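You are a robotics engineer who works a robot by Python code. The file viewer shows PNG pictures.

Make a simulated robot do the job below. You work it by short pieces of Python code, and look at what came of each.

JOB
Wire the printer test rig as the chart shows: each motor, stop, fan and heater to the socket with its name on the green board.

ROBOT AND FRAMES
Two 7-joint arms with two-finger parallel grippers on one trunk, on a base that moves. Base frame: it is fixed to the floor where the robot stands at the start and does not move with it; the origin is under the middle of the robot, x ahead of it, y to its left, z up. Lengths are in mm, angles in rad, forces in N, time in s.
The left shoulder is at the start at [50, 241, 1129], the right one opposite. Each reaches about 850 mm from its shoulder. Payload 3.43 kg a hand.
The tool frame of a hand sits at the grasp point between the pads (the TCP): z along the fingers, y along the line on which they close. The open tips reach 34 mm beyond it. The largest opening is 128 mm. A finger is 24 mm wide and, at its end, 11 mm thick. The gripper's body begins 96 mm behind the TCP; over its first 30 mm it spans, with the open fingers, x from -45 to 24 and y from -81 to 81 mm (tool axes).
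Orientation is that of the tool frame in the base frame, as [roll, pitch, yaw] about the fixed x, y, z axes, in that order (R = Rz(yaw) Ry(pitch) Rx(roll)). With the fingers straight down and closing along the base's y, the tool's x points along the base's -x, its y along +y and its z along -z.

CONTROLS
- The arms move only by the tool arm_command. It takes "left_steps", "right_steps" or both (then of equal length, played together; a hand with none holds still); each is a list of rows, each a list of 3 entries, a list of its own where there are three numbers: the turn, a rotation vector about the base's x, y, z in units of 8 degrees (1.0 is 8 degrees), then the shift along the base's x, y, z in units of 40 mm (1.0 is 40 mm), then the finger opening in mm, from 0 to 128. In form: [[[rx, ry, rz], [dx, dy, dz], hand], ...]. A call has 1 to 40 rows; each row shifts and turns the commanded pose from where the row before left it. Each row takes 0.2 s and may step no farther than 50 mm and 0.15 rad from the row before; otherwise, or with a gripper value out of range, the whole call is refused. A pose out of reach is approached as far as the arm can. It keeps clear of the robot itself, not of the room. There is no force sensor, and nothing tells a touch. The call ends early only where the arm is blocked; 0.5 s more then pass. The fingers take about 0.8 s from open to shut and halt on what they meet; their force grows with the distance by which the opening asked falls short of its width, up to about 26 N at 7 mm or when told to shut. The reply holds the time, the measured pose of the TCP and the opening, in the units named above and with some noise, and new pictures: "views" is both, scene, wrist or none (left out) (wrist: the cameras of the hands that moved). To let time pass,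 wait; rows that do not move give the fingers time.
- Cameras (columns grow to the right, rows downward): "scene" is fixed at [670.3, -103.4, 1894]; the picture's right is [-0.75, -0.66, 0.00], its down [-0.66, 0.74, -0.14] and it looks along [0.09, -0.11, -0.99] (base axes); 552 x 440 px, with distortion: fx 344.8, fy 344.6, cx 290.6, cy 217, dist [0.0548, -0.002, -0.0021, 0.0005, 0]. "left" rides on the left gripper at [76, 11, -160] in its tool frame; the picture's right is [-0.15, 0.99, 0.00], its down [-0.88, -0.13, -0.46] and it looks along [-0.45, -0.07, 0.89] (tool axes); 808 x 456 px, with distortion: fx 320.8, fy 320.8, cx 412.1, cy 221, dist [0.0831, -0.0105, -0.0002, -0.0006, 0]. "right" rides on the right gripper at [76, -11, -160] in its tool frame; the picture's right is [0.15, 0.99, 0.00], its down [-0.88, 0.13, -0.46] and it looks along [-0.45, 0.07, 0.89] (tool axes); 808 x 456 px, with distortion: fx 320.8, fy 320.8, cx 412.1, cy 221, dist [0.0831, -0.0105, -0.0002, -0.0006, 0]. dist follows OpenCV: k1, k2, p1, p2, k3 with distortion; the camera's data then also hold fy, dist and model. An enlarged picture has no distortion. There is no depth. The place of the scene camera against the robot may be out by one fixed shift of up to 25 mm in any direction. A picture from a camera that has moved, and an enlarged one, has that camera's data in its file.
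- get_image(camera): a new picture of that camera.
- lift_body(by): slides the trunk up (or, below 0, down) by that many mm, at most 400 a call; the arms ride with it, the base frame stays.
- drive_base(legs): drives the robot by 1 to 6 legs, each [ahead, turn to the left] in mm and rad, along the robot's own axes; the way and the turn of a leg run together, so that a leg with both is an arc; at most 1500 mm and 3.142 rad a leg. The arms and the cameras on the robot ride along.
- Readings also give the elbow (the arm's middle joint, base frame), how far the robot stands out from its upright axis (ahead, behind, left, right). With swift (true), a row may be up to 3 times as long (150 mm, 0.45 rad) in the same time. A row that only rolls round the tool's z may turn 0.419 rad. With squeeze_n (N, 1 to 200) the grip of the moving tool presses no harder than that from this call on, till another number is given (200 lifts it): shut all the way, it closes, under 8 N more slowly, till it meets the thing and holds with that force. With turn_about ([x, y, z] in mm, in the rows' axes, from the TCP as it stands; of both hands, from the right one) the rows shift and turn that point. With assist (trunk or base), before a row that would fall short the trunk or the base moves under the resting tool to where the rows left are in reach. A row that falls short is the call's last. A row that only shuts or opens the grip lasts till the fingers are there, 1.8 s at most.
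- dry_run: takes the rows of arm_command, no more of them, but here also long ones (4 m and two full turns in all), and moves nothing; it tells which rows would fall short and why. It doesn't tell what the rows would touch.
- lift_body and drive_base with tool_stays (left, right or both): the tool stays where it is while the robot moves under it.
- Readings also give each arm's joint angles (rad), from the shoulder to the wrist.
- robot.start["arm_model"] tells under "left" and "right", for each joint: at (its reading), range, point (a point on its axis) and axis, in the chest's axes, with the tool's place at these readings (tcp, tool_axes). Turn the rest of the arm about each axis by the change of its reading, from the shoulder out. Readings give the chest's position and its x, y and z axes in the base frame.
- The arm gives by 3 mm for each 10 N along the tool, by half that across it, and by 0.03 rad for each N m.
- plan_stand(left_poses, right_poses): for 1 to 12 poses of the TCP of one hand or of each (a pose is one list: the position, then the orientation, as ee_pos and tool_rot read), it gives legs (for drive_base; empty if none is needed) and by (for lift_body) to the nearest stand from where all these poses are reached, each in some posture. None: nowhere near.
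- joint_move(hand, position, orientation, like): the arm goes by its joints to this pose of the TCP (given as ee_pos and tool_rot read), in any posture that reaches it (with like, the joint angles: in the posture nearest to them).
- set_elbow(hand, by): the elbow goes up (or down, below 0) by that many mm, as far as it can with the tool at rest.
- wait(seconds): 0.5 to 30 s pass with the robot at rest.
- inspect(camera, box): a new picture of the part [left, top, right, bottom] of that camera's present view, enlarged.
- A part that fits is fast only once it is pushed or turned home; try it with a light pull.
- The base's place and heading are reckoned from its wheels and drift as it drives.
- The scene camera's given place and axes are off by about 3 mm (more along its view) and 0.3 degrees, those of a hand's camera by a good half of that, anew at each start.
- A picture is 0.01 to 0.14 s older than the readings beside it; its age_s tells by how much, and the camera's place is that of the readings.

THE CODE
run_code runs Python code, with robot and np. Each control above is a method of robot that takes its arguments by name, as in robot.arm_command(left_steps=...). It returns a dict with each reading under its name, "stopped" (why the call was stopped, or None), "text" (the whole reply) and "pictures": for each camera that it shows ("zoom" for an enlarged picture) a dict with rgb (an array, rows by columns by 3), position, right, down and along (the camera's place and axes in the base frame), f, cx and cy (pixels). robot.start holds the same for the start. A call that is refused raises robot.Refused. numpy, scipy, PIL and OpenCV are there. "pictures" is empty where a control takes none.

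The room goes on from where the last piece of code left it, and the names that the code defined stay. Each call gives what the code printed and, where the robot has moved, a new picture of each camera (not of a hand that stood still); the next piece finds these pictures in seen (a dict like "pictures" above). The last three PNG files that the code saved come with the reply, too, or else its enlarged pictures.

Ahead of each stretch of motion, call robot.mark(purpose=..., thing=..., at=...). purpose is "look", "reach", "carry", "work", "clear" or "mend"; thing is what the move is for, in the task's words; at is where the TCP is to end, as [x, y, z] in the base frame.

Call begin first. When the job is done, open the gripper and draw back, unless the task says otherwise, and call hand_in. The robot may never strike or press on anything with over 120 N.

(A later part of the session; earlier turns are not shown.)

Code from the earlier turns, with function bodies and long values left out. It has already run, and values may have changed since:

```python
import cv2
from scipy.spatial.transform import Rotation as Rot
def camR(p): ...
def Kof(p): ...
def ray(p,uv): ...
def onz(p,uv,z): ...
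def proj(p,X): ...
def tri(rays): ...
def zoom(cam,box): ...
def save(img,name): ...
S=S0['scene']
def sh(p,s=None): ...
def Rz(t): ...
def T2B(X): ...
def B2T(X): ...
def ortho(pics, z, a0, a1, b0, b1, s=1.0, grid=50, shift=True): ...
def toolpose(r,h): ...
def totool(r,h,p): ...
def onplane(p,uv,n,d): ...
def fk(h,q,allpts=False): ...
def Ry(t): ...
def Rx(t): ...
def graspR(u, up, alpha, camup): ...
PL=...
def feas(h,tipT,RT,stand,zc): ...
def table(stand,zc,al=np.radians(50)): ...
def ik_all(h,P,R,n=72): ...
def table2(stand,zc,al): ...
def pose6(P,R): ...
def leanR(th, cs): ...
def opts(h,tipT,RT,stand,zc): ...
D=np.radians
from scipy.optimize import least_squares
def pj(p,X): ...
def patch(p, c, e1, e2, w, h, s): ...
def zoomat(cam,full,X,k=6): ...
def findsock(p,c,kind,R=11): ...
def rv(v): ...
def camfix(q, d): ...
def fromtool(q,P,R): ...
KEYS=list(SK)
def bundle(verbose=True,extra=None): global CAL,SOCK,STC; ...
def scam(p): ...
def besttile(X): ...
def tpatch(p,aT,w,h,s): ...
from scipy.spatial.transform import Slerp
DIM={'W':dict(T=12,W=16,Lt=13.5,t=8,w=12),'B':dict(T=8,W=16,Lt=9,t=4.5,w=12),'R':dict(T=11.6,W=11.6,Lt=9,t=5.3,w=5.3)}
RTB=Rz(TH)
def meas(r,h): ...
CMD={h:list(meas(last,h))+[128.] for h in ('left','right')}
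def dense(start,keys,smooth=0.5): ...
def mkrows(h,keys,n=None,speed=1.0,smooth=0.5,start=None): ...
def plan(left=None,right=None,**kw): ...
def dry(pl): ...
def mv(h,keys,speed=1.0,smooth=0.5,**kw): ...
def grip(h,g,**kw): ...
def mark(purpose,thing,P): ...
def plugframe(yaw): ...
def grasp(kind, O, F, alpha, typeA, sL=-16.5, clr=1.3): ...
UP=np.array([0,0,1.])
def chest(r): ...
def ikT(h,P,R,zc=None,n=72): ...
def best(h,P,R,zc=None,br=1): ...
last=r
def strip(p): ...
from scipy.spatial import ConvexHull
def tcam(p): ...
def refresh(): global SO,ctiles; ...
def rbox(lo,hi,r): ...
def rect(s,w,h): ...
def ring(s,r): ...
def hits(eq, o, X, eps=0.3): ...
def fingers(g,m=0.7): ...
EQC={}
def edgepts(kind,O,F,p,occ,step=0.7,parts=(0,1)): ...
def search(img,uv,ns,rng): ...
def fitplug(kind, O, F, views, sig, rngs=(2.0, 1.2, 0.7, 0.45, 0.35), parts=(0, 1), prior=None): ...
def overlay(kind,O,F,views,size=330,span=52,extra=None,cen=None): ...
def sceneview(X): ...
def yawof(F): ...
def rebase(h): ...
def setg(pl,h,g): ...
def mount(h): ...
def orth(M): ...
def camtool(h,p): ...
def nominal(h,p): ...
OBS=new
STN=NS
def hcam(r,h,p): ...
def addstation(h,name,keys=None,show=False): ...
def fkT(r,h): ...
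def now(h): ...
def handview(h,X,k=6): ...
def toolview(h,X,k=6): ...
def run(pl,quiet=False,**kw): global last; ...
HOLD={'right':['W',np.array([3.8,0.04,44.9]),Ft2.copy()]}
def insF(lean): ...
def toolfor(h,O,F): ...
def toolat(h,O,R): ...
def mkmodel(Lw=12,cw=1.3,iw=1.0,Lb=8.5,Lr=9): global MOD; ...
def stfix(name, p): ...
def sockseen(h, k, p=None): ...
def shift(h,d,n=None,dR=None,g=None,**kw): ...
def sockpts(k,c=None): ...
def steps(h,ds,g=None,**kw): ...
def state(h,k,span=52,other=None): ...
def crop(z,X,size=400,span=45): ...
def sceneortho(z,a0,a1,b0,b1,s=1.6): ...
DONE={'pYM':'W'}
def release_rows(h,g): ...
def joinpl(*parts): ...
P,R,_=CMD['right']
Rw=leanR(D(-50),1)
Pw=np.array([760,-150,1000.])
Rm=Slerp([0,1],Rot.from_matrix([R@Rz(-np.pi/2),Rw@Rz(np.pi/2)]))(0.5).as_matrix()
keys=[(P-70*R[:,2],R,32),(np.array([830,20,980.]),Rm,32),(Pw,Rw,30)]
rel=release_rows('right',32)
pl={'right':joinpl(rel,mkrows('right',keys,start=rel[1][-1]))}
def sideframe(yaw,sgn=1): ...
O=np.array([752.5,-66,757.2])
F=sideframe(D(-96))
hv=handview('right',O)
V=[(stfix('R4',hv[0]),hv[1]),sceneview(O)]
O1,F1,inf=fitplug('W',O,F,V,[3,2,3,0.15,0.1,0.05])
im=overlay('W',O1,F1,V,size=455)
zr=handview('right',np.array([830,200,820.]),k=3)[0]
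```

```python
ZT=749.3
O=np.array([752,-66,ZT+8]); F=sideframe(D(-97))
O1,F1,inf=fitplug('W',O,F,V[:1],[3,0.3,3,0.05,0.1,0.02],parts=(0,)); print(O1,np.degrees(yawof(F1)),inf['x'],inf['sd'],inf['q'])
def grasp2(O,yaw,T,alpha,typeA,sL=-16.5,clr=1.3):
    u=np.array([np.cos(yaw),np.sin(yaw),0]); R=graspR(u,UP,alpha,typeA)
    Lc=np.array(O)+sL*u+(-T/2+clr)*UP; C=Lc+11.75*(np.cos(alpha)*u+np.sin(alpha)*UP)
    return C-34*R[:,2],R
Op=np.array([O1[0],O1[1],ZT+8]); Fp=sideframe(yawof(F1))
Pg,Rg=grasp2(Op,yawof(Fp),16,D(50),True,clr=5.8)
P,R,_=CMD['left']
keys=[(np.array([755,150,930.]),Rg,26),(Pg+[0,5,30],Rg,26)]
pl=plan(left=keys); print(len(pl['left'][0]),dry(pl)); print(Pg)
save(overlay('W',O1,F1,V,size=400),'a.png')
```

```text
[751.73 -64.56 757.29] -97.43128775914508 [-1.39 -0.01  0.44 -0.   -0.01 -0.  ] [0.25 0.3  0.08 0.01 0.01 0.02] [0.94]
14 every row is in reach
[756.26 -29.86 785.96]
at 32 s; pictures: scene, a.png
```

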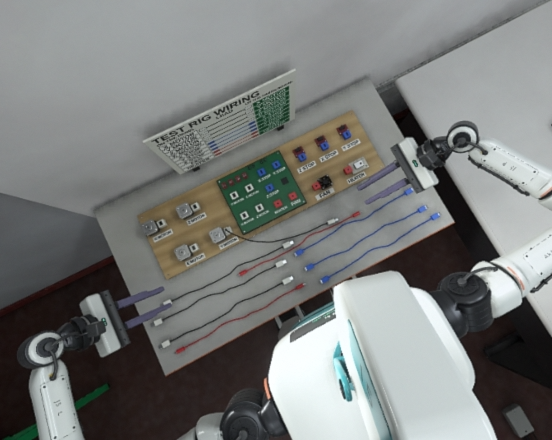

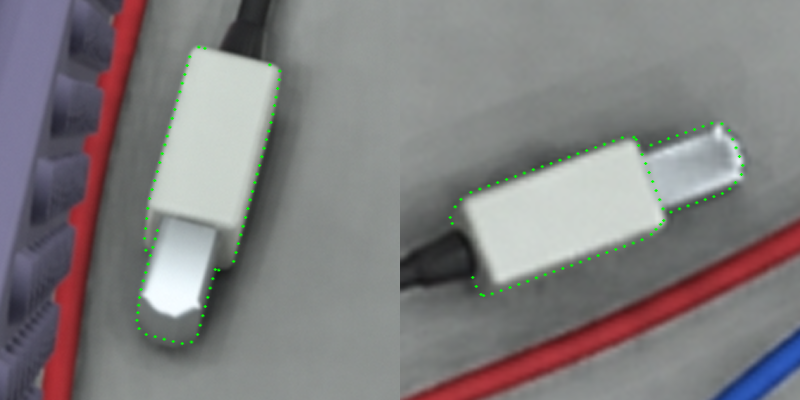

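```python
mark('reach','second white plug of the Y MOTOR lead',Pg)
run(pl)
print(addstation('left','L2')); s=bundle(verbose=False); refresh(); print(CAL['left'][:3],STC['L2'][:3])
Vl=[handview('left',Op-6*Fp[:,0])]
O1,F1,inf=fitplug('W',Op,Fp,Vl,[3,0.3,3,0.05,0.1,0.02],parts=(0,)); print(O1,np.degrees(yawof(F1)),inf['x'],inf['sd'],inf['q'])
save(np.hstack([overlay('W',O1,F1,Vl,size=455),Vl[0][0]['rgb']]),'a.png')
```

```text
left t 35.0 n 14 tcp [755.47 -25.04 815.94] err [-0.79 -0.17 -0.02] ee [ 0.05 -1.49  1.54] mrad [ 5.3  1.4 -5. ] g 26.7 q [ 1.17  0.37 -1.78  1.73 -1.61  0.48 -0.52] zc 1177.3
5
[-0.05 -0.16  0.13] [ 0.5  -0.69 -0.08]
[750.62 -63.33 757.2 ] -97.54384591440703 [-1.08 -0.1   1.26  0.   -0.    0.01] [0.19 0.29 0.06 0.01 0.   0.02] [1.0]
at 35 s; pictures: scene, left, a.png
```

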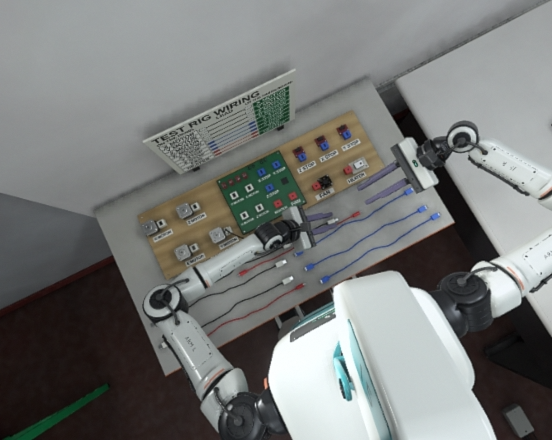

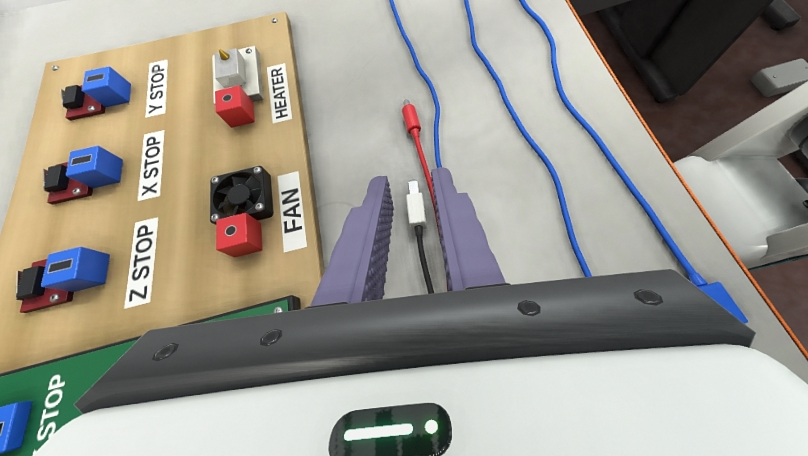

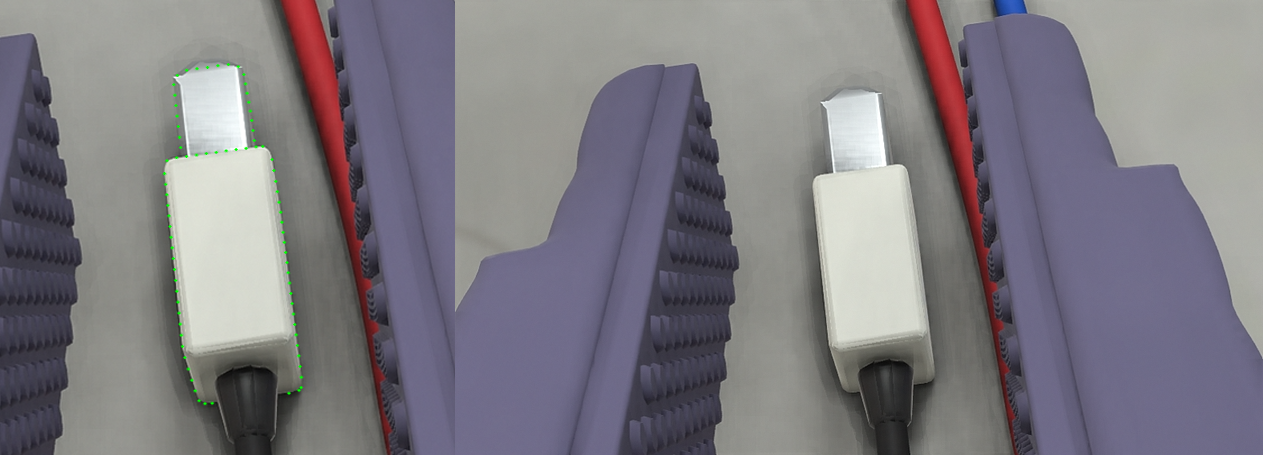

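```python
def corr(h,P,R):
    # command that should give the true pose (P,R), judging by the present error
    Pn,Rn=now(h); return CMD[h][0]+(P-Pn), R@Rn.T@CMD[h][1]
Op=np.array([O1[0],O1[1],ZT+8]); Fp=sideframe(yawof(F1))
Pg,Rg=grasp2(Op,yawof(Fp),16,D(50),True,clr=5.8)
Pc,Rc=corr('left',Pg,Rg)
a=mkrows('left',[(Pc,Rc,26)],n=4)
run({'left':a})
P,R=now('left'); Vl=[handview('left',Op-6*Fp[:,0])]
O1,F1,inf=fitplug('W',Op,Fp,Vl,[3,0.3,3,0.02,0.1,0.01],parts=(0,)); print(O1,np.degrees(yawof(F1)),inf['x'],inf['q'])
Ot,Ft=(O1-P)@R,R.T@F1; print('in tool',Ot,'want',(Op-Pg)@Rg,'low corner',P+R@np.array([-11.75,0,34]))
im0=overlay('W',O1,F1,Vl,size=400)
assert np.linalg.norm(Ot-(Op-Pg)@Rg)<3
grip('left',0)
def squared(Ot,Ft):
    # the pads centre the plug and square it up
    s=Ft[:,0]*[1,0,1]; s/=np.linalg.norm(s); j=1 if abs(Ft[1,1])>abs(Ft[1,2]) else 2; y=np.array([0,np.sign(Ft[1,j]),0.])
    F=np.array([s,y,np.cross(s,y)]).T if j==1 else np.array([s,np.cross(y,s),y]).T
    return Ot*[1,0,1],F
Ot,Ft=squared(Ot,Ft)
Vt=[toolview('left',Ot-6*Ft[:,0])]
Ot2,Ft2,inf=fitplug('W',Ot,Ft,Vt,[1,0.3,0.6,0.015,0.015,0.015]); print(Ot2,inf['x'],inf['sd'],inf['q']); print(Ft2)
HOLD['left']=['W',Ot2,Ft2]
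save(np.hstack([im0,overlay('W',Ot2,Ft2,Vt,size=400)]),'a.png')
```

```text
left t 36.2 n 4 tcp [756.69 -29.85 784.83] err [ 0.68 -1.39 -1.14] ee [ 0.69 -1.17 -0.97] mrad [-1.2 -1.5 -4.3] g 26.7 q [ 1.1   0.35 -1.78  1.66 -1.59  0.44 -0.62] zc 1177.3
[751.74 -64.29 757.17] -97.3600377026101 [ 0.81 -0.13 -1.23  0.01  0.    0.  ] [0.95]
in tool [ 0.9   0.52 44.44] want [ 0.54 -0.   45.23] low corner [754.37 -48.39 754.09]
left t 36.9 n 1 tcp [756.76 -29.92 784.82] err [ 0.75 -1.46 -1.15] ee [ 0.73 -1.26 -0.97] mrad [-1.1 -1.6 -4.1] g 10.9 q [ 1.1   0.35 -1.78  1.66 -1.59  0.44 -0.62] zc 1177.3
[ 0.88 -0.09 44.47] [ 0.   -0.04 -0.09 -0.    0.01 -0.  ] [0.2  0.29 0.08 0.01 0.   0.01] [0.77]
[[ 0.64  0.77  0.01]
 [-0.01 -0.    1.  ]
 [ 0.77 -0.64  0.  ]]
at 37 s; pictures: scene, left, a.png
```

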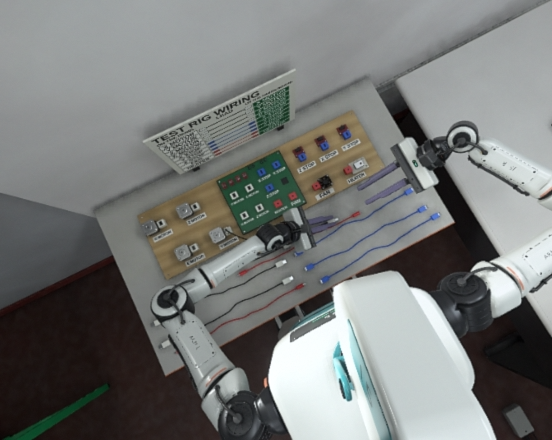

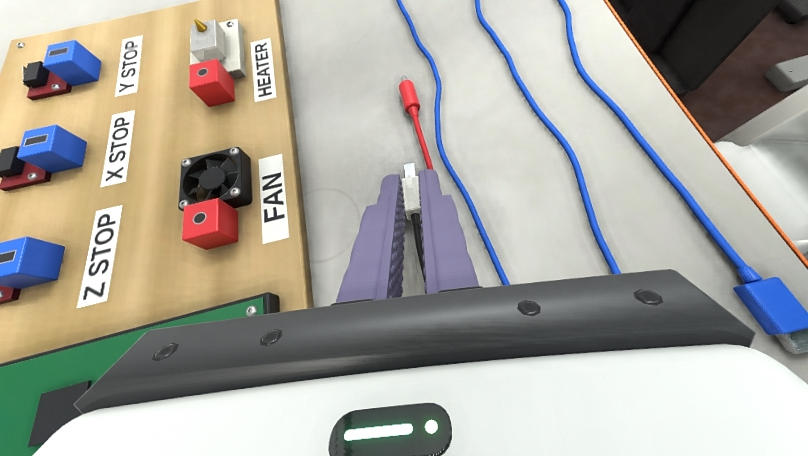

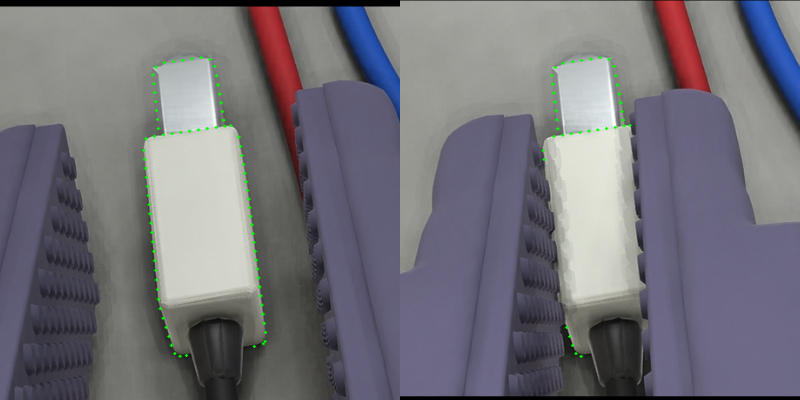

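```python
def insFw(lean):
    s=np.array([0,0,-1.]); w=np.array(lean,float); return np.array([s,w,np.cross(s,w)]).T
FI=insFw((-1,0,0)); s0=SO['bYM']; Ri=toolfor('left',s0,FI)[1]; R0=CMD['left'][1]
sl=Slerp([0,1],Rot.from_matrix([R0,Ri])); SL=lambda t: sl(t).as_matrix()
keys=[toolat('left',[755,-55,810],SL(0.05))+(0,),toolat('left',[850,70,890],SL(0.6))+(0,),toolat('left',[965,185,860],Ri)+(0,),toolat('left',s0+[0,0,12+12],Ri)+(0,)]
pl=plan(left=keys,speed=0.9); t=dry(pl); print(len(pl['left'][0]),t); assert 'every row' in t
mark('carry','white plug to Y MOTOR on the green board',keys[-1][0]-[0,0,24])
run(pl)
save(sceneortho(790,760,1080,20,420,2),'a.png')
```

```text
19 every row is in reach
left t 41.1 n 19 tcp [947.88 192.97 841.29] err [ 1.16  0.03 -0.58] ee [ 1.74  0.42 -0.37] mrad [ 4.4 -4.  -1. ] g 11.0 q [ 1.71  0.33 -2.27  1.85 -2.46  1.04 -1.17] zc 1179.7
at 41 s; pictures: scene, left, a.png
```

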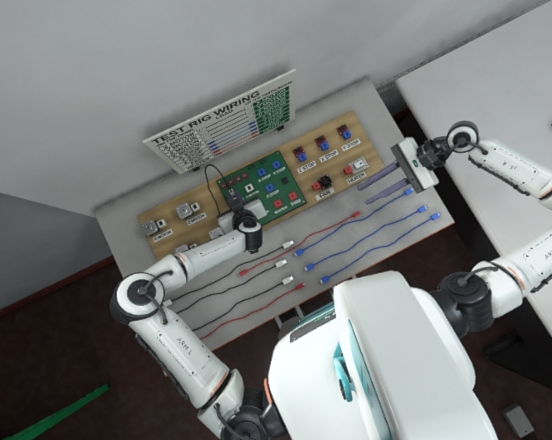

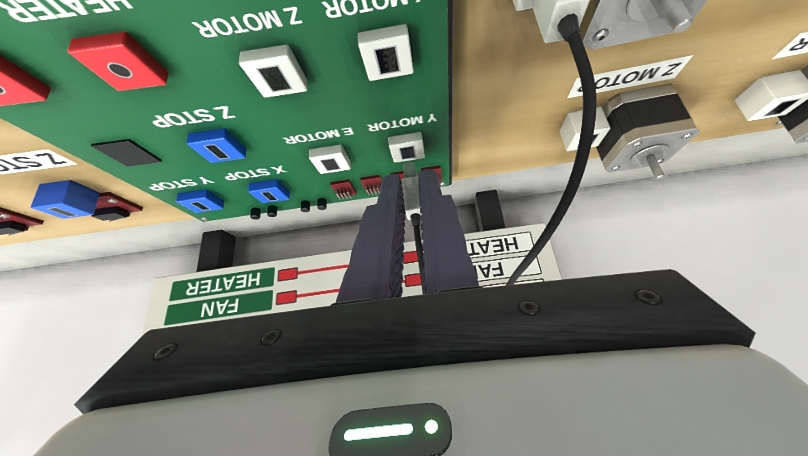

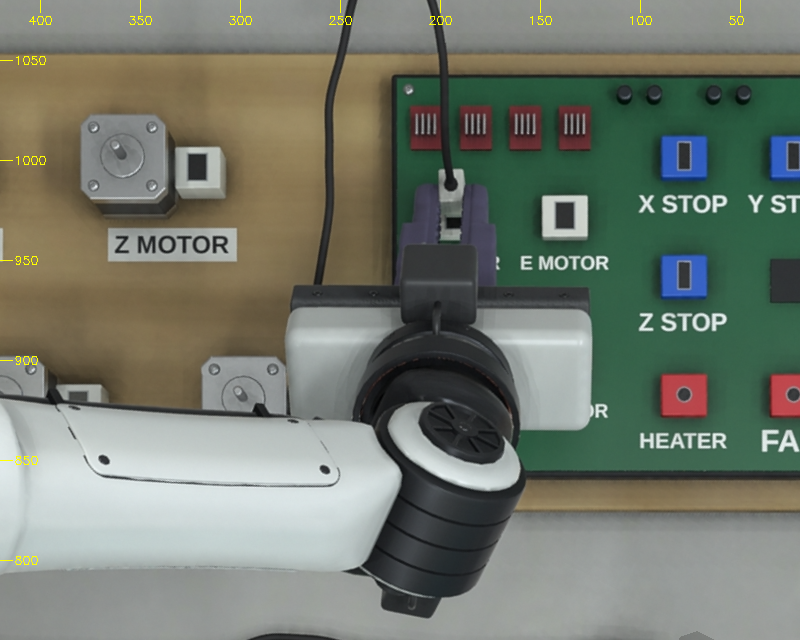

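```python
NST=[10]
def register(h,keys=None):
    # tool pose (T frame) from the camera's place, refined on the empty sockets in view
    NST[0]+=1; name=h[0].upper()+str(NST[0]); n=addstation(h,name,keys=[k for k in (keys or KEYS) if k not in DONE])
    P,R=now(h)
    if n==0: return P,R,np.zeros(6),[]
    ob=[(k,camfix(q,CAL[h]),uv) for s_,k,q,uv in OBS if s_==name]
    def res(x):
        Pp,Rp=P+x[:3],rv(x[3:]*1e-3)@R
        r=[(pj(q,Rp.T@(SO[k]-Pp))[0]-uv)/0.9 for k,q,uv in ob]
        return np.r_[np.concatenate(r),x/[.7,.7,.7,1.2,1.2,1.2]]
    s=least_squares(res,np.zeros(6),loss='soft_l1'); x=s.x
    return P+x[:3],rv(x[3:]*1e-3)@R,x,[(k,round(float(np.linalg.norm(s.fun[2*i:2*i+2])),1)) for i,(k,_,_) in enumerate(ob)]
def regview(h,X,P,R,k=6):
    return fromtool(toolview(h,(X-P)@R,k)[0],P,R)
OREG={}
def otherreg(h):
    key=(h,tuple(np.round(CMD[h][0],1)))
    if key not in OREG: OREG[key]=register(h)
    return OREG[key]
def align(h,k,other=None,sig=(0.7,0.5,0.5,0.02,0.02,0.02),show=True):
    kind,Ot,Ft=HOLD[h]; Lt=DIM[kind]['Lt']
    P,R,x,rs=register(h); print('reg',x,rs)
    Ow,Fw=P+R@Ot,R@Ft; occ=[P+f@R.T for f in fingers(last[h+'_gripper_width']+1.5)]
    V=[(regview(h,Ow-6*Fw[:,0],P,R),occ)]
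    O3,F3,inf=fitplug(kind,Ow,Fw,V,sig); print('own  ',np.round(inf['x'],2),inf['q'],'tip-sock',O3+Lt*F3[:,0]-SO[k])
    if other:
        P2,R2,x2,rs2=otherreg(other); V.append((regview(other,Ow,P2,R2),occ))
        O3,F3,inf=fitplug(kind,O3,F3,V,sig,prior=(Ow,Fw)); print('both ',np.round(inf['x'],2),inf['q'],'tip-sock',O3+Lt*F3[:,0]-SO[k],'other reg',x2[:3],len(rs2))
    # the target socket as the own camera sees it
    sv=regview(h,SO[k],P,R); sc,sz=sockseen(h,k,sv); print('socket seen',None if sc is None else (sc-SO[k],np.round(sz,1)))
    print('tilt (deg, a b)',np.degrees(F3[:2,0]),'yaw',np.degrees(np.arctan(F3[1,1]/F3[0,1])))
    cen=O3+Lt*F3[:,0]; Vd=[(regview(h,cen,P,R),occ)]+V[1:]+[(sceneview(Ow)[0],occ)]
    if show: save(overlay(kind,O3,F3,Vd,size=440,span=56,extra=sockpts(k),cen=cen),'a.png')
    return dict(P=P,R=R,O=O3,F=F3,tip=O3+Lt*F3[:,0],Ot=(O3-P)@R,Ft=R.T@F3)
A=align('left','bYM','right')
```

```text
reg [-0.16  0.01 -0.18 -1.53  0.01 -0.78] [('pXM', 0.3), ('bYM', 1.6), ('bEM', 0.4), ('bXM', 0.3), ('bZM', 0.2), ('bXS', 0.7), ('bYS', 0.5), ('bZS', 0.5), ('bH', 0.3), ('pZS', 1.5)]
own   [ 0.1  -0.03 -0.03 -0.01  0.    0.01] [0.93] tip-sock [ 1.11  0.06 11.25]
both  [ 0.47 -0.6  -0.17  0.01  0.01  0.01] [0.94, 0.89] tip-sock [ 1.72 -0.13 10.89] other reg [-0.97 -0.6   0.14] 11
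socket seen (array([ 0.09,  0.14, -0.  ]), array([13.1,  9.2]))
tilt (deg, a b) [-0.11 -0.25] yaw -0.6952032377177167
at 41 s; pictures: a.png
```

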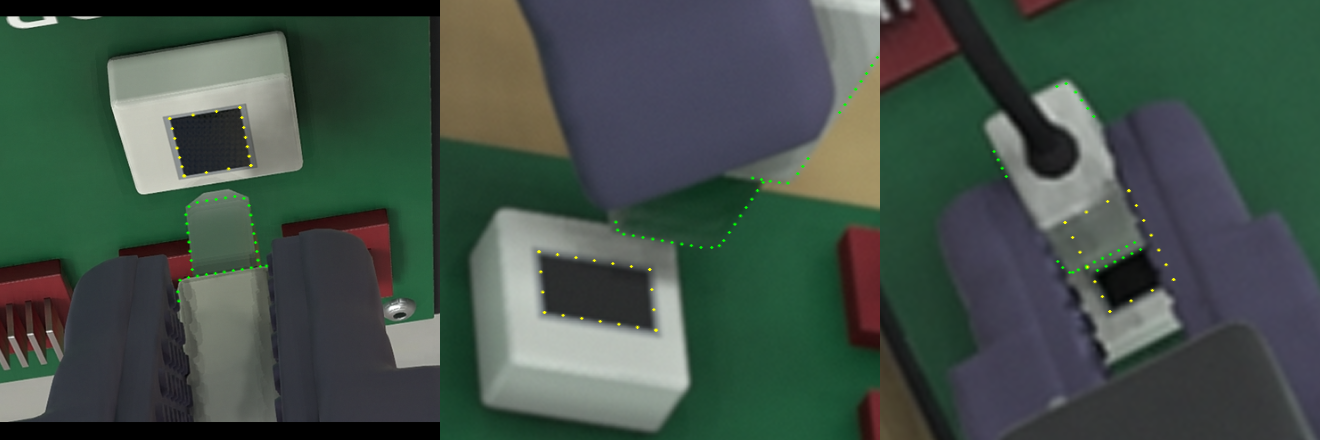

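```python
def mkmodel():
    global MOD
    def orect(s,w,h,c): return np.vstack([rect(s,w-2*c,h),rect(s,w,h-2*c)])
    MOD={'W':[rbox((-24,-8,-6),(0,8,6),1.0),np.vstack([orect(0,12,8,.4),orect(10.5,12,8,.4),rect(13,10.2,3)])],
         'B':[rbox((-24,-8,-4),(0,8,4),1.0),np.vstack([orect(0,12,4.5,.4),orect(7,12,4.5,.4),rect(9,10.4,1.8)])],
         'R':[np.vstack([ring(-24,5.0),ring(-23.3,5.75),ring(-0.7,5.75),ring(0,5.0)]),np.vstack([ring(0,2.65),ring(7,2.65),ring(9,1.4)])]}
    for k in MOD: MOD[k]=[m[ConvexHull(m).vertices] for m in MOD[k]]
    EQC.clear(); DIM['W']['Lt']=13; DIM['B']['Lt']=9; DIM['R']['Lt']=9
mkmodel()
INS={}
def enter(h,k,A,dxy=(0,0),depth=6.0):
    kind=HOLD[h][0]; Lt=DIM[kind]['Lt']; HOLD[h]=[kind,A['Ot'],A['Ft']]
    tip=A['O']+Lt*A['F'][:,0]; d=SO[k]-tip; d[:2]+=dxy; H=-d[2]
    INS[h]=dict(k=k,zseat=CMD[h][0][2]-(A['O'][2]-SO[k][2]))
    mark('carry',NAMES[k]+': plug into the socket',CMD[h][0]+[d[0],d[1],-H-Lt])
    ds=[[d[0]*0.7,d[1]*0.7,-(H-1.5)*0.45],[d[0]*0.3,d[1]*0.3,-(H-1.5)*0.4],[0,0,-(H-1.5)*0.15-0.5],[0,0,-2],[0,0,-(depth-1)/2],[0,0,-(depth-1)/2]]
    steps(h,ds)
    P,R=now(h); z=(P+R@HOLD[h][1])[2]-SO[k][2]; print('depth reached %.1f of %.1f commanded'%(Lt-z,depth)); return Lt-z
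NAMES={k:{'XM':'X MOTOR','YM':'Y MOTOR','ZM':'Z MOTOR','EM':'E MOTOR','XS':'X STOP','YS':'Y STOP','ZS':'Z STOP','H':'HEATER','F':'FAN'}[k[1:]]+(' on the panel' if k[0]=='p' else ' on the green board') for k in KEYS}
def shot(h,k,size=400,span=45): return crop(handview(h,SO[k]+[0,0,4])[0],SO[k]+[0,0,4],size,span)
def press(h,over):
    k=INS[h]['k']; dz=INS[h]['zseat']-over-CMD[h][0][2]; n=max(int(np.ceil(abs(dz)/3.2)),1)
    mark('work','press the plug home in '+NAMES[k],CMD[h][0]+[0,0,dz])
    steps(h,[[0,0,dz/n]]*n); P,R=now(h); z=(P+R@HOLD[h][1])[2]-SO[k][2]; print('gap %.2f, arm gives %.1f'%(z,z+over)); return z
def tug(h,up=2.0):
    k=INS[h]['k']; dz=INS[h]['zseat']+up-CMD[h][0][2]
    mark('work','light pull on the plug in '+NAMES[k],CMD[h][0]+[0,0,dz])
    steps(h,[[0,0,dz/2]]*2); P,R=now(h); z=(P+R@HOLD[h][1])[2]-SO[k][2]; print('gap under pull %.2f'%z); return z
d=enter('left','bYM',A,dxy=(0.15,0))
ims=[shot('left','bYM')]
if d>3:
    press('left',7); ims+=[shot('left','bYM')]
ims.append(shot('right','bYM',span=70))
save(np.hstack(ims),'a.png')
```

```text
left t 42.9 n 6 tcp [946.63 193.29 827.64] err [1.49 0.21 1.66] ee [1.19 0.23 1.42] mrad [ 3.3 -6.7  0.3] g 11.0 q [ 1.67  0.32 -2.28  1.83 -2.5   1.04 -1.14] zc 1179.7
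depth reached 3.5 of 6.0 commanded
left t 44.1 n 5 tcp [945.21 194.32 818.08] err [0.06 1.25 6.1 ] ee [ 0.28 -1.3   6.72] mrad [  5.  -17.    3.2] g 10.9 q [ 1.64  0.31 -2.28  1.81 -2.53  1.05 -1.13] zc 1179.9
gap 0.24, arm gives 7.2
at 44 s; pictures: scene, left, a.png
```

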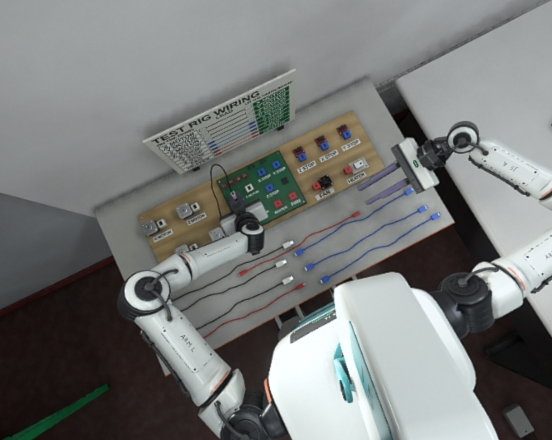

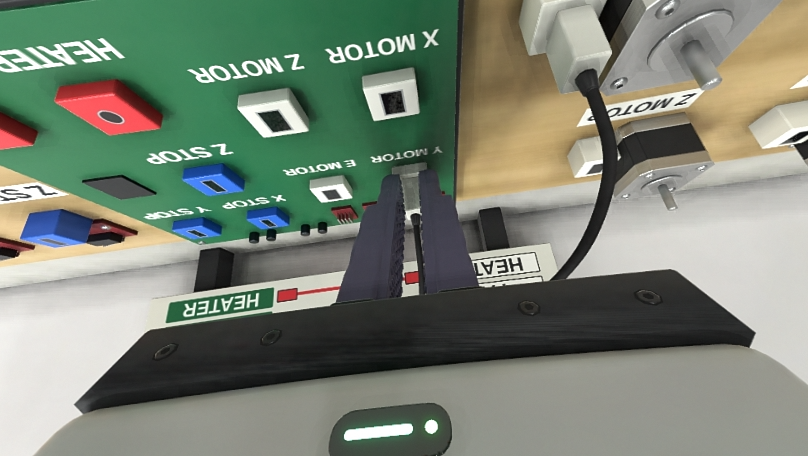

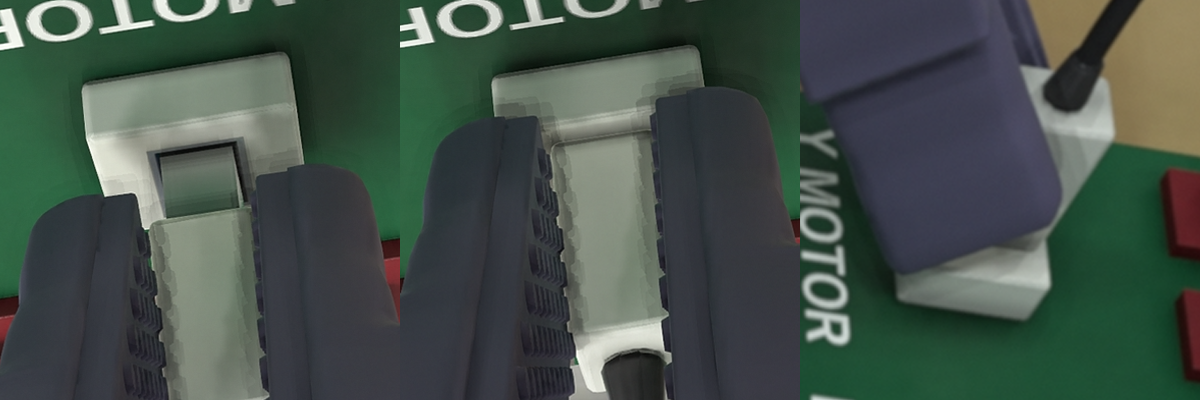

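```python
def gap(h,k):
    kind,Ot,Ft=HOLD[h]; P,R,x,rs=register(h,[kk for kk in KEYS if kk!=k])
    Vt=[toolview(h,Ot-6*Ft[:,0])]
    Ot2,Ft2,inf=fitplug(kind,Ot,Ft,Vt,[1.0,0.2,0.2,0.005,0.005,0.005],parts=(0,),rngs=(1.0,0.6,0.4,0.3))
    d=P+R@Ot-SO[k]; d2=P+R@Ot2-SO[k]; print('registered shoulder-socket',d,'refit',d2,'q',inf['q'],'n',len(rs))
    return d2[2]
g=gap('left','bYM')
P2,R2,_,_=otherreg('right')
for k,F in (('pYM',insF((0,-1,0))),):
    V=[(regview('right',SO[k]+[0,0,10],P2,R2),[])]; P,R,_,_=register('left',[kk for kk in KEYS if kk!='bYM']); V.append((regview('left',SO[k]+[0,0,10],P,R,k=4),[]))
    O3,F3,inf=fitplug('W',SO[k],F,V,[1,.3,.3,.01,.01,.01],parts=(0,),rngs=(1.0,0.6,0.4)); print(k,O3-SO[k],inf['q'])
    save(overlay('W',O3,F3,V,size=400),'a.png')
```

```text
registered shoulder-socket [ 0.16 -0.27 -0.24] refit [ 0.18 -0.2   0.36] q [1.0] n 9
pYM [ 1.    0.51 -0.95] [0.45, 0.99]
at 44 s; pictures: a.png
```

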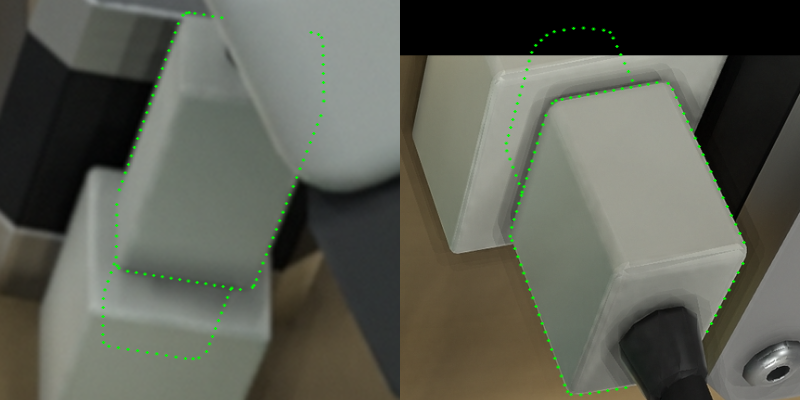

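```python
ims=[shot('left','bYM')]
press('left',9); ims+=[shot('left','bYM')]; gap('left','bYM')
tug('left',2.2); ims+=[shot('left','bYM')]; gap('left','bYM')
save(np.hstack(ims),'a.png')
```

```text
left t 44.6 n 1 tcp [945.16 192.08 819.98] err [ 0.02 -0.99 10.  ] ee [ 0.19 -1.34  8.62] mrad [  4.9 -21.3   2.9] g 10.9 q [ 1.64  0.31 -2.28  1.81 -2.53  1.05 -1.12] zc 1179.9
gap 2.26, arm gives 11.3
registered shoulder-socket [ 0.04 -0.18 -0.16] refit [ 0.05 -0.12  0.43] q [0.97] n 4
left t 45.3 n 2 tcp [946.64 192.92 818.76] err [ 1.5  -0.15 -2.42] ee [ 2.05  0.23 -3.58] mrad [ 2.1  2.6 -1.8] g 10.9 q [ 1.65  0.32 -2.28  1.82 -2.5   1.03 -1.14] zc 1180.2
gap under pull 0.35
registered shoulder-socket [ 0.26 -0.28 -0.27] refit [ 0.28 -0.22  0.32] q [0.97] n 8
at 45 s; pictures: scene, a.png
```

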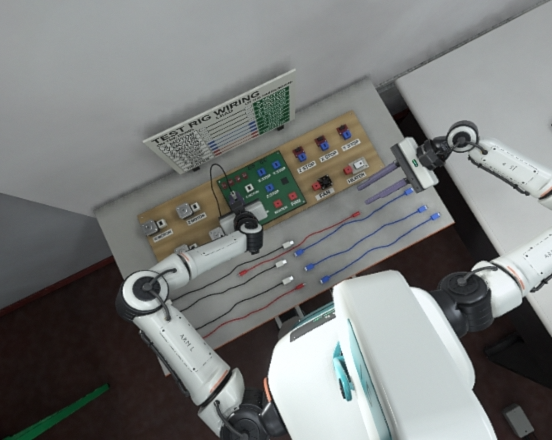

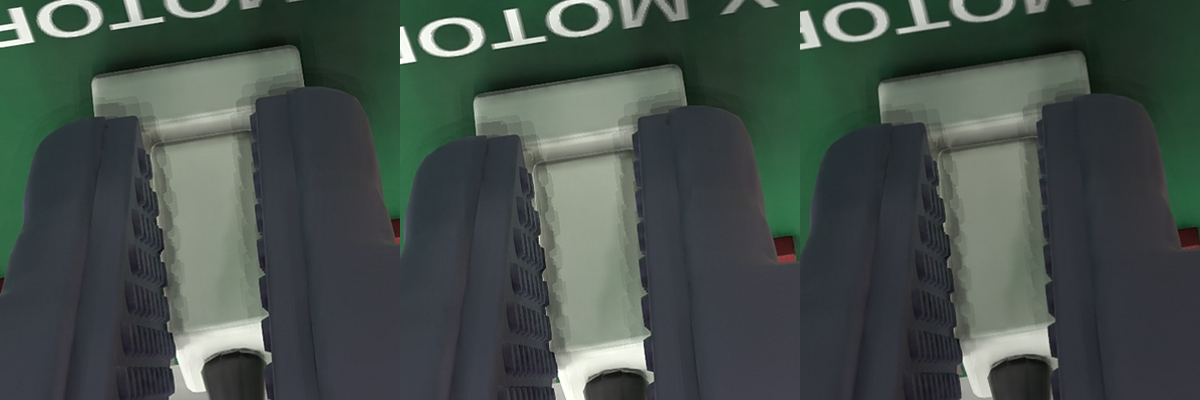

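```python
DONE['bYM']='W'
import time; t0=time.time()
def now(h):
    p=robot.get_image(camera=h)['pictures'][h]; P,R=camtool(h,p); Pe,Re=meas(last,h)
    return 0.55*B2T(P)+0.45*(Pe+[0,0,-0.7]),orth(0.5*RTB.T@R+0.5*Re)
keep=lambda s_: s_ in ('scene','L0','R0','R1','L1','R2','R3','R4','L2','L11','R12')
OBS=[o for o in OBS if keep(o[0])]; STN={k:v for k,v in STN.items() if keep(k)}
s=bundle(); refresh(); print(time.time()-t0, SO['bYM'],SO['pYM'])
REST={}; ims=[]
for k,(a,b,sg) in PL.items():
    if k.startswith('W4'): continue
    kind=k[0]; c=np.array([a-1.5,b-1+12*sg,ZT+DIM[kind]['T']/2]); p=tcam(besttile(T2B(c)))
    O1,F1,inf=fitplug(kind,c,plugframe(sg*np.pi/2),[(p,[])],[4,4,0.1,0.005,0.005,0.1],rngs=(3.5,2.5,1.5,1.0,0.7))
    REST[k]=(O1,yawof(F1)); print(k,O1,round(np.degrees(yawof(F1)),1),inf['q']); ims.append(overlay(kind,O1,F1,[(p,[])],size=190,span=50))
save(np.vstack([np.hstack(ims[:8]),np.hstack(ims[8:])]),'a.png')
```

```text
rms 0.4575074876063346 max 2.9606088295145114
scene [-4.99 11.8  -1.52 -5.84 -4.18  3.67] +- [2.73 1.96 1.13 1.71 2.46 0.67]
left [-0.03 -0.16  0.13 -2.25 -1.6  -2.62] +- [0.26 0.2  0.37 0.66 0.76 0.76]
right [ 0.27  1.78  2.32 -0.35  0.73 -0.76] +- [0.25 0.19 0.37 0.62 0.63 0.7 ]
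fg [ 0.02 -0.11 -0.04] +- [0.1  0.17 0.37]
z [5.23 5.25 5.31 3.2  3.29 3.37] +- [0.32 0.33 0.33 0.33 0.35 0.35]
['bM', 'bR', 'bS', 'pM', 'pR', 'pS']
[[ 0.26 -0.25 -0.17  0.65 -0.11 -0.99]
 [ 0.17  0.33  0.31  0.45 -0.38 -0.19]
 [ 0.39  0.   -0.11  0.04 -0.16  0.2 ]
 [-0.19  0.06 -0.13  0.45  0.22 -0.16]
 [-0.32  1.48 -0.42  1.11  0.82  0.61]
 [-0.57 -0.22  0.41 -0.2  -0.75  0.2 ]
 [ 0.51 -0.6   0.14 -0.6  -0.47 -1.41]
 [ 0.68 -0.69 -0.01  0.24  0.54  0.68]
 [-0.05  0.05 -0.13 -0.62  0.23 -0.34]
 [-0.88 -0.2   0.11 -0.13  0.07  0.48]]
6.521437168121338 [974.47 193.19 783.23] [879.49 263.18 781.2 ]
W1L [762.3  545.81 755.3 ] 87.9 [0.45]
W1R [752.76 101.68 755.3 ] -88.9 [0.44]
W2L [722.82 595.05 755.3 ] 87.8 [0.68]
W2R [707.63 153.24 755.3 ] -90.4 [0.55]
W3L [651.03 599.67 755.3 ] 90.3 [0.68]
W3R [649.65 157.38 755.3 ] -88.5 [0.53]
R1L [737.3  294.05 755.1 ] 89.5 [0.74]
R1R [ 737.2 -150.5  755.1] -90.4 [0.81]
R2L [613.22 569.38 755.1 ] 90.1 [0.9]
R2R [613.51 124.83 755.1 ] -90.5 [0.82]
B1L [711.58  98.98 753.3 ] 92.1 [0.6]
B1R [ 724.93 -343.86  753.3 ] -88.2 [0.67]
B2L [654.2   90.54 753.3 ] 90.1 [0.57]
B2R [ 652.03 -352.57  753.3 ] -90.1 [0.79]
B3L [595.57  64.8  753.3 ] 92.3 [0.6]
B3R [ 611.99 -377.91  753.3 ] -87.7 [0.83]
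at 45 s; pictures: a.png
```

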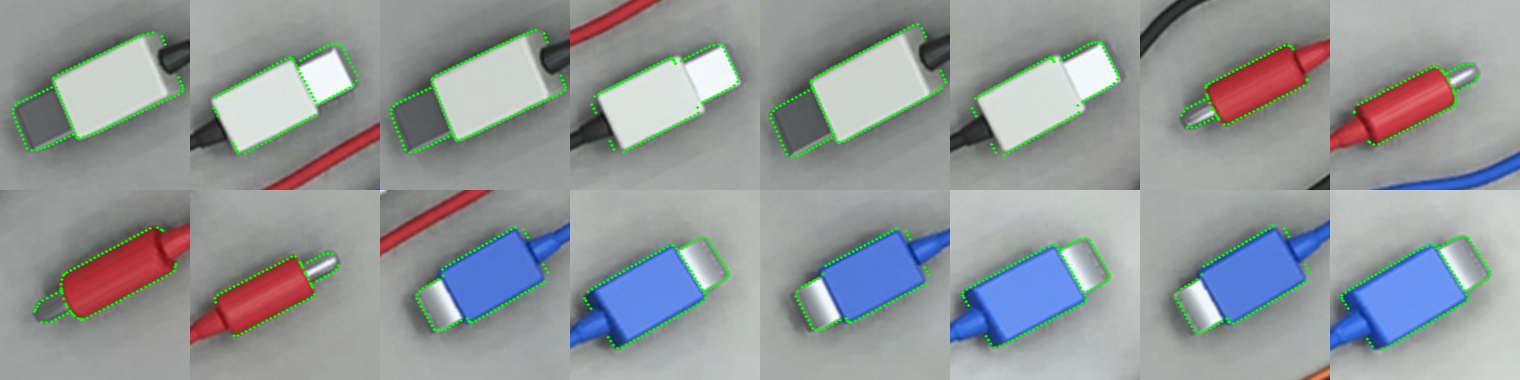

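```python
ZT=749.25
def tipkey(tip,R,g): return (np.array(tip,float)-34*R[:,2],R,g)
def slerp(R0,R1,t): return Slerp([0,1],Rot.from_matrix([R0,R1]))(t).as_matrix()
PICK={}
def setpick(h,name,O,yaw,alpha,typeA,g,clr=1.3,sL=-16.5,side=False,hover=22,dy=0):
    kind=name[0]; T=16 if side else DIM[kind]['T']; O=np.array([O[0],O[1],ZT+T/2])
    PICK[h]=dict(name=name,kind=kind,O=O,yaw=yaw,alpha=D(alpha),typeA=typeA,g=g,clr=clr,sL=sL,side=side,T=T,dy=dy)
    Pg,Rg=grasp2(O,yaw,T,D(alpha),typeA,sL,clr); return (Pg+[dy,0,hover],Rg,g)
def lookpick(h,rngs=(3,2,1.2,0.7,0.45,0.35),parts=(0,)):
    d=PICK[h]; P,R,x,rs=register(h); F=(sideframe if d['side'] else plugframe)(d['yaw'])
    occ=[P+f@R.T for f in fingers(last[h+'_gripper_width'])]; V=[(regview(h,d['O']-6*F[:,0],P,R),occ)]
    sig=[3,0.25,3,0.01,0.1,0.01] if d['side'] else [3,3,0.25,0.01,0.01,0.1]
    O1,F1,inf=fitplug(d['kind'],d['O'],F,V,sig,parts=parts,rngs=rngs)
    print('plug',O1,round(np.degrees(yawof(F1)),1),'moved',np.round(inf['x'],2),'q',inf['q'],'reg',x[:3],len(rs))
    d.update(O=np.array([O1[0],O1[1],d['O'][2]]),yaw=yawof(F1),P=P,R=R,O1=O1,F1=F1,q=inf['q'][0],x=inf['x'],nreg=len(rs))
    return overlay(d['kind'],O1,F1,V,size=330)
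def dopick(h,thing):
    d=PICK[h]; Pg,Rg=grasp2(d['O'],d['yaw'],d['T'],d['alpha'],d['typeA'],d['sL'],d['clr']); Pg=Pg+[d['dy'],0,0]
    mark('reach',thing,Pg)
    run({h:mkrows(h,[(CMD[h][0]+Pg-d['P'],Rg@d['R'].T@CMD[h][1],d['g'])],n=4)})
    im0=lookpick(h,rngs=(1.5,1.0,0.7,0.45,0.35)); P,R=d['P'],d['R']
    Ot,Ft=(d['O1']-P)@R,R.T@d['F1']; want=(d['O']-Pg)@Rg
    print('in tool',Ot,'want',want,'low corner above table %.1f'%(min((P+R@np.array([x,0,34]))[2] for x in (11.75,-11.75))-ZT))
    if np.linalg.norm(Ot-want)>2.8 or d['q']<0.6: save(im0,'a.png'); raise RuntimeError('check the grasp')
    grip(h,0,quiet=True); print('opening',last[h+'_gripper_width'])
    Ot,Ft=squared(Ot,Ft); Vt=[toolview(h,Ot-6*Ft[:,0])]
    Ot2,Ft2,inf=fitplug(d['kind'],Ot,Ft,Vt,[0.8,0.3,0.3,0.01,0.01,0.01],rngs=(1.2,0.7,0.45,0.35),parts=(0,)); print('held',Ot2,np.round(inf['x'],2),inf['q'])
    HOLD[h]=[d['kind'],Ot2,Ft2]
    return np.hstack([im0,overlay(d['kind'],Ot2,Ft2,Vt,size=330)])
def go(h,keys,release=None,speed=1.0,smooth=0.5,check=True,**kw):
    if release is None: pl={h:mkrows(h,keys,speed=speed,smooth=smooth)}
    else:
        rel=release_rows(h,release); pl={h:joinpl(rel,mkrows(h,keys,start=rel[1][-1],speed=speed,smooth=smooth))}
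    t=dry(pl)
    if 'every row' not in t: print(t); raise RuntimeError('not in reach')
    return run(pl,**kw)
hk=setpick('left','W1R',*REST['W1R'],55,True,22,clr=2.3,dy=1.0)
P,R,_=CMD['left']
mark('clear','let go of the plug in Y MOTOR on the green board, on to the next white lead',hk[0])
go('left',[(P-65*R[:,2],R,26),tipkey([790,140,880],slerp(R,hk[1],0.7),24),hk],release=26)
im=lookpick('left')
save(np.hstack([im,cv2.resize(sceneortho(790,700,1180,0,480,1.6),(330,330),interpolation=cv2.INTER_AREA)]),'a.png')
```

```text
left t 50.3 n 19 tcp [753.37 139.02 802.37] err [ 0.35 -0.27 -0.31] ee [ 0.47 -1.07  0.22] mrad [ 3.2 -3.2  1.2] g 22.0 q [ 1.07  0.91 -1.82  1.95 -1.17  0.34 -1.15] zc 1182.2
plug [751.98 102.24 755.12] -91.3 moved [-0.57 -0.77 -0.13  0.    0.   -0.04] q [0.99] reg [ 0.22  0.43 -0.96] 9
at 50 s; pictures: scene, left, a.png
```

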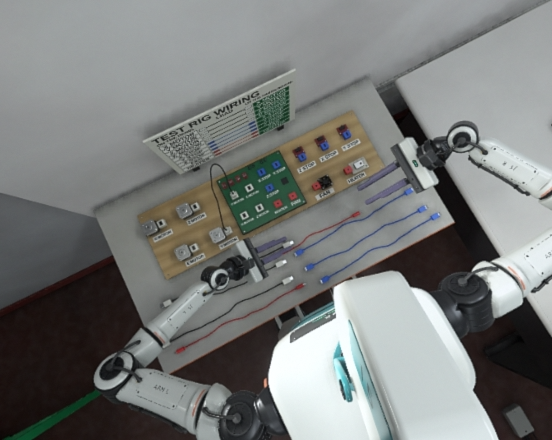

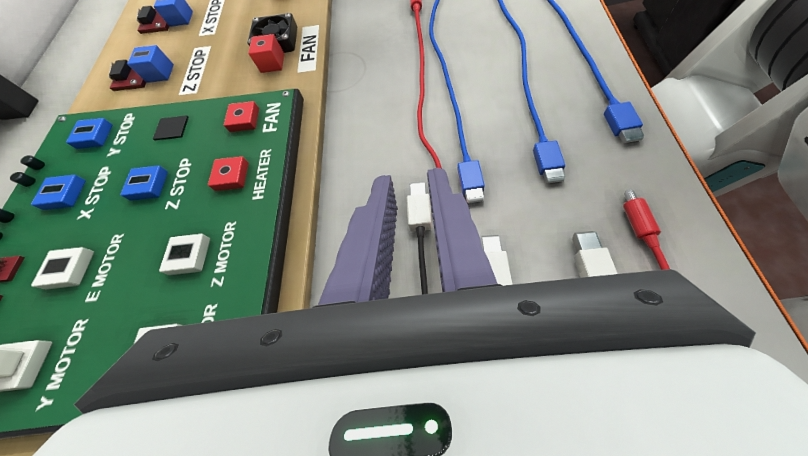

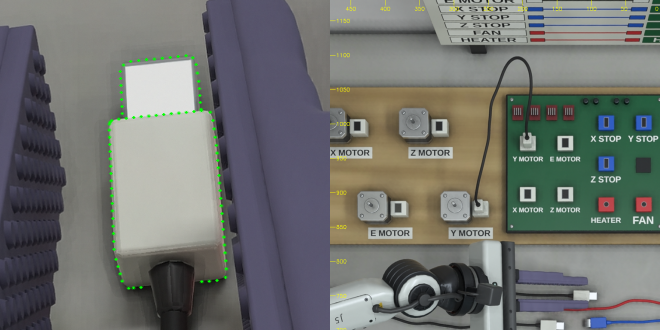

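```python
im=dopick('left','white plug of the Z MOTOR lead')
def sideview(h,b,a0=820,a1=1160,z0=745,z1=960,s=2.0,k=2):
    z,_=handview(h,np.array([(a0+a1)/2,b,(z0+z1)/2]),k=k)
    im,_=patch(z,[(a0+a1)/2,b,(z0+z1)/2],[1,0,0],[0,0,-1],a1-a0,z1-z0,s); im=im.copy()
    for a in range(int(np.ceil(a0/50)*50),a1,50): cv2.putText(im,str(a),(int((a-a0)*s)-10,12),0,0.4,(255,255,0),1)
    for zz in range(int(np.ceil(z0/25)*25),z1,25): y=int((z1-zz)*s); cv2.line(im,(0,y),(10,y),(255,255,0),1); cv2.putText(im,str(zz),(12,y+4),0,0.4,(255,255,0),1)
    return im
sv=sideview('right',250,s=330/215)
save(np.hstack([im,sv[:330]]) if sv.shape[0]>=330 else im,'a.png')
```

```text
left t 51.5 n 4 tcp [754.34 139.99 781.81] err [ 1.11  0.31 -0.14] ee [0.27 0.15 0.35] mrad [ 0.7 -3.9  2. ] g 21.8 q [ 0.97  0.88 -1.74  1.86 -1.09  0.41 -1.31] zc 1182.2
plug [752.08 102.22 755.1 ] -91.3 moved [ 0.01  0.1  -0.15  0.    0.   -0.  ] q [0.98] reg [-0.17 -0.04  0.1 ] 7
in tool [-0.43  1.32 46.3 ] want [ 0.77  0.9  45.42] low corner above table 3.6
opening 14.8
held [-0.46 -0.15 46.42] [ 0.07  0.15 -0.09 -0.    0.    0.  ] [1.0]
at 52 s; pictures: scene, left, a.png
```

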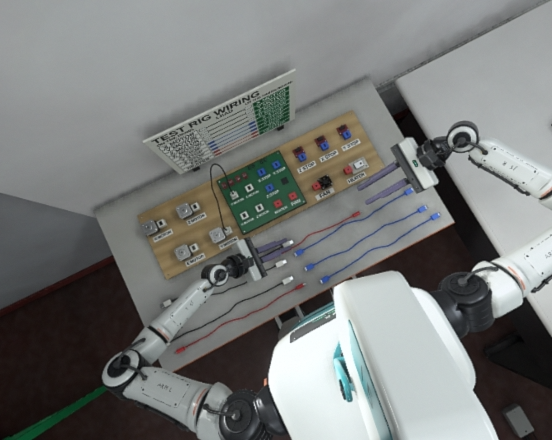

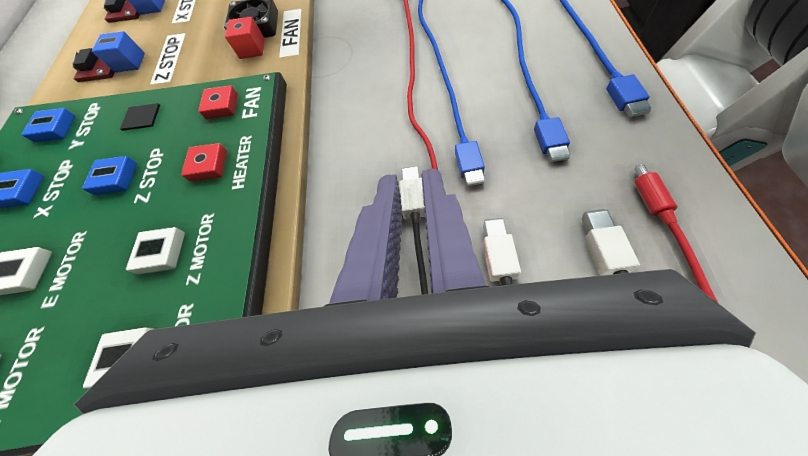

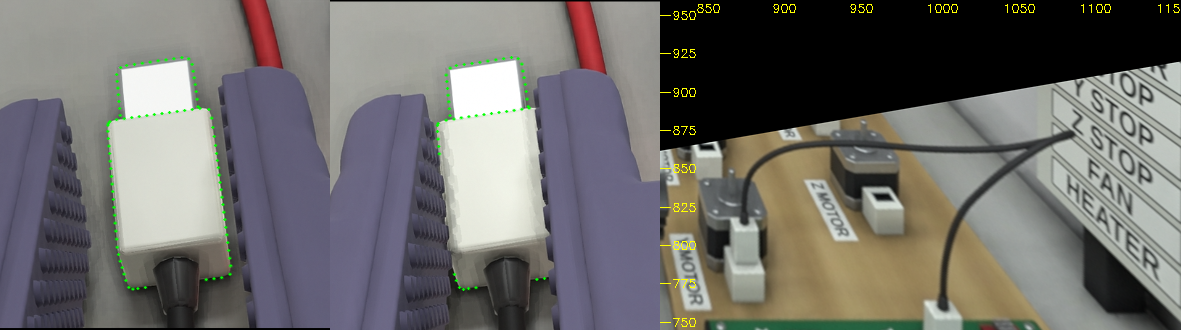

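```python
def carrykeys(h,k,FI,vias,hover=11):
    Lt=DIM[HOLD[h][0]]['Lt']; Ri=toolfor(h,SO[k],FI)[1]; R0=CMD[h][1]; P0=CMD[h][0]+R0@HOLD[h][1]
    keys=[toolat(h,P0+[0,0,40],R0)+(0,)]+[toolat(h,p,slerp(R0,Ri,t))+(0,) for p,t in vias]+[toolat(h,SO[k]+[0,0,Lt+hover],Ri)+(0,)]
    mark('carry','plug to '+NAMES[k],keys[-1][0]-[0,0,Lt+hover]); return keys
keys=carrykeys('left','pZM',insF((0,-1,0)),[([785,250,870],0.55),([900,335,880],0.95),([995,325,850],1)])
go('left',keys,speed=0.9)
A=align('left','pZM')
```

```text
left t 56.3 n 18 tcp [999.44 296.36 842.91] err [ 0.17  0.04 -0.19] ee [ 0.4  -0.37  0.3 ] mrad [ 1.4  0.2 -2. ] g 14.7 q [ 1.52 -0.02 -2.16  0.72 -1.6   1.56 -0.81] zc 1178.6
reg [ 0.99 -0.39 -0.44 -0.09 -0.1  -0.04] [('pZM', 0.2)]
own   [ 0.4   0.04  0.02  0.01 -0.04  0.  ] [1.0] tip-sock [ 1.27 -0.77 10.01]
socket seen (array([0.04, 0.02, 0.  ]), array([13.1,  9.1]))
tilt (deg, a b) [ 0.07 -1.98] yaw -0.5750298911263126
at 56 s; pictures: scene, left, a.png
```

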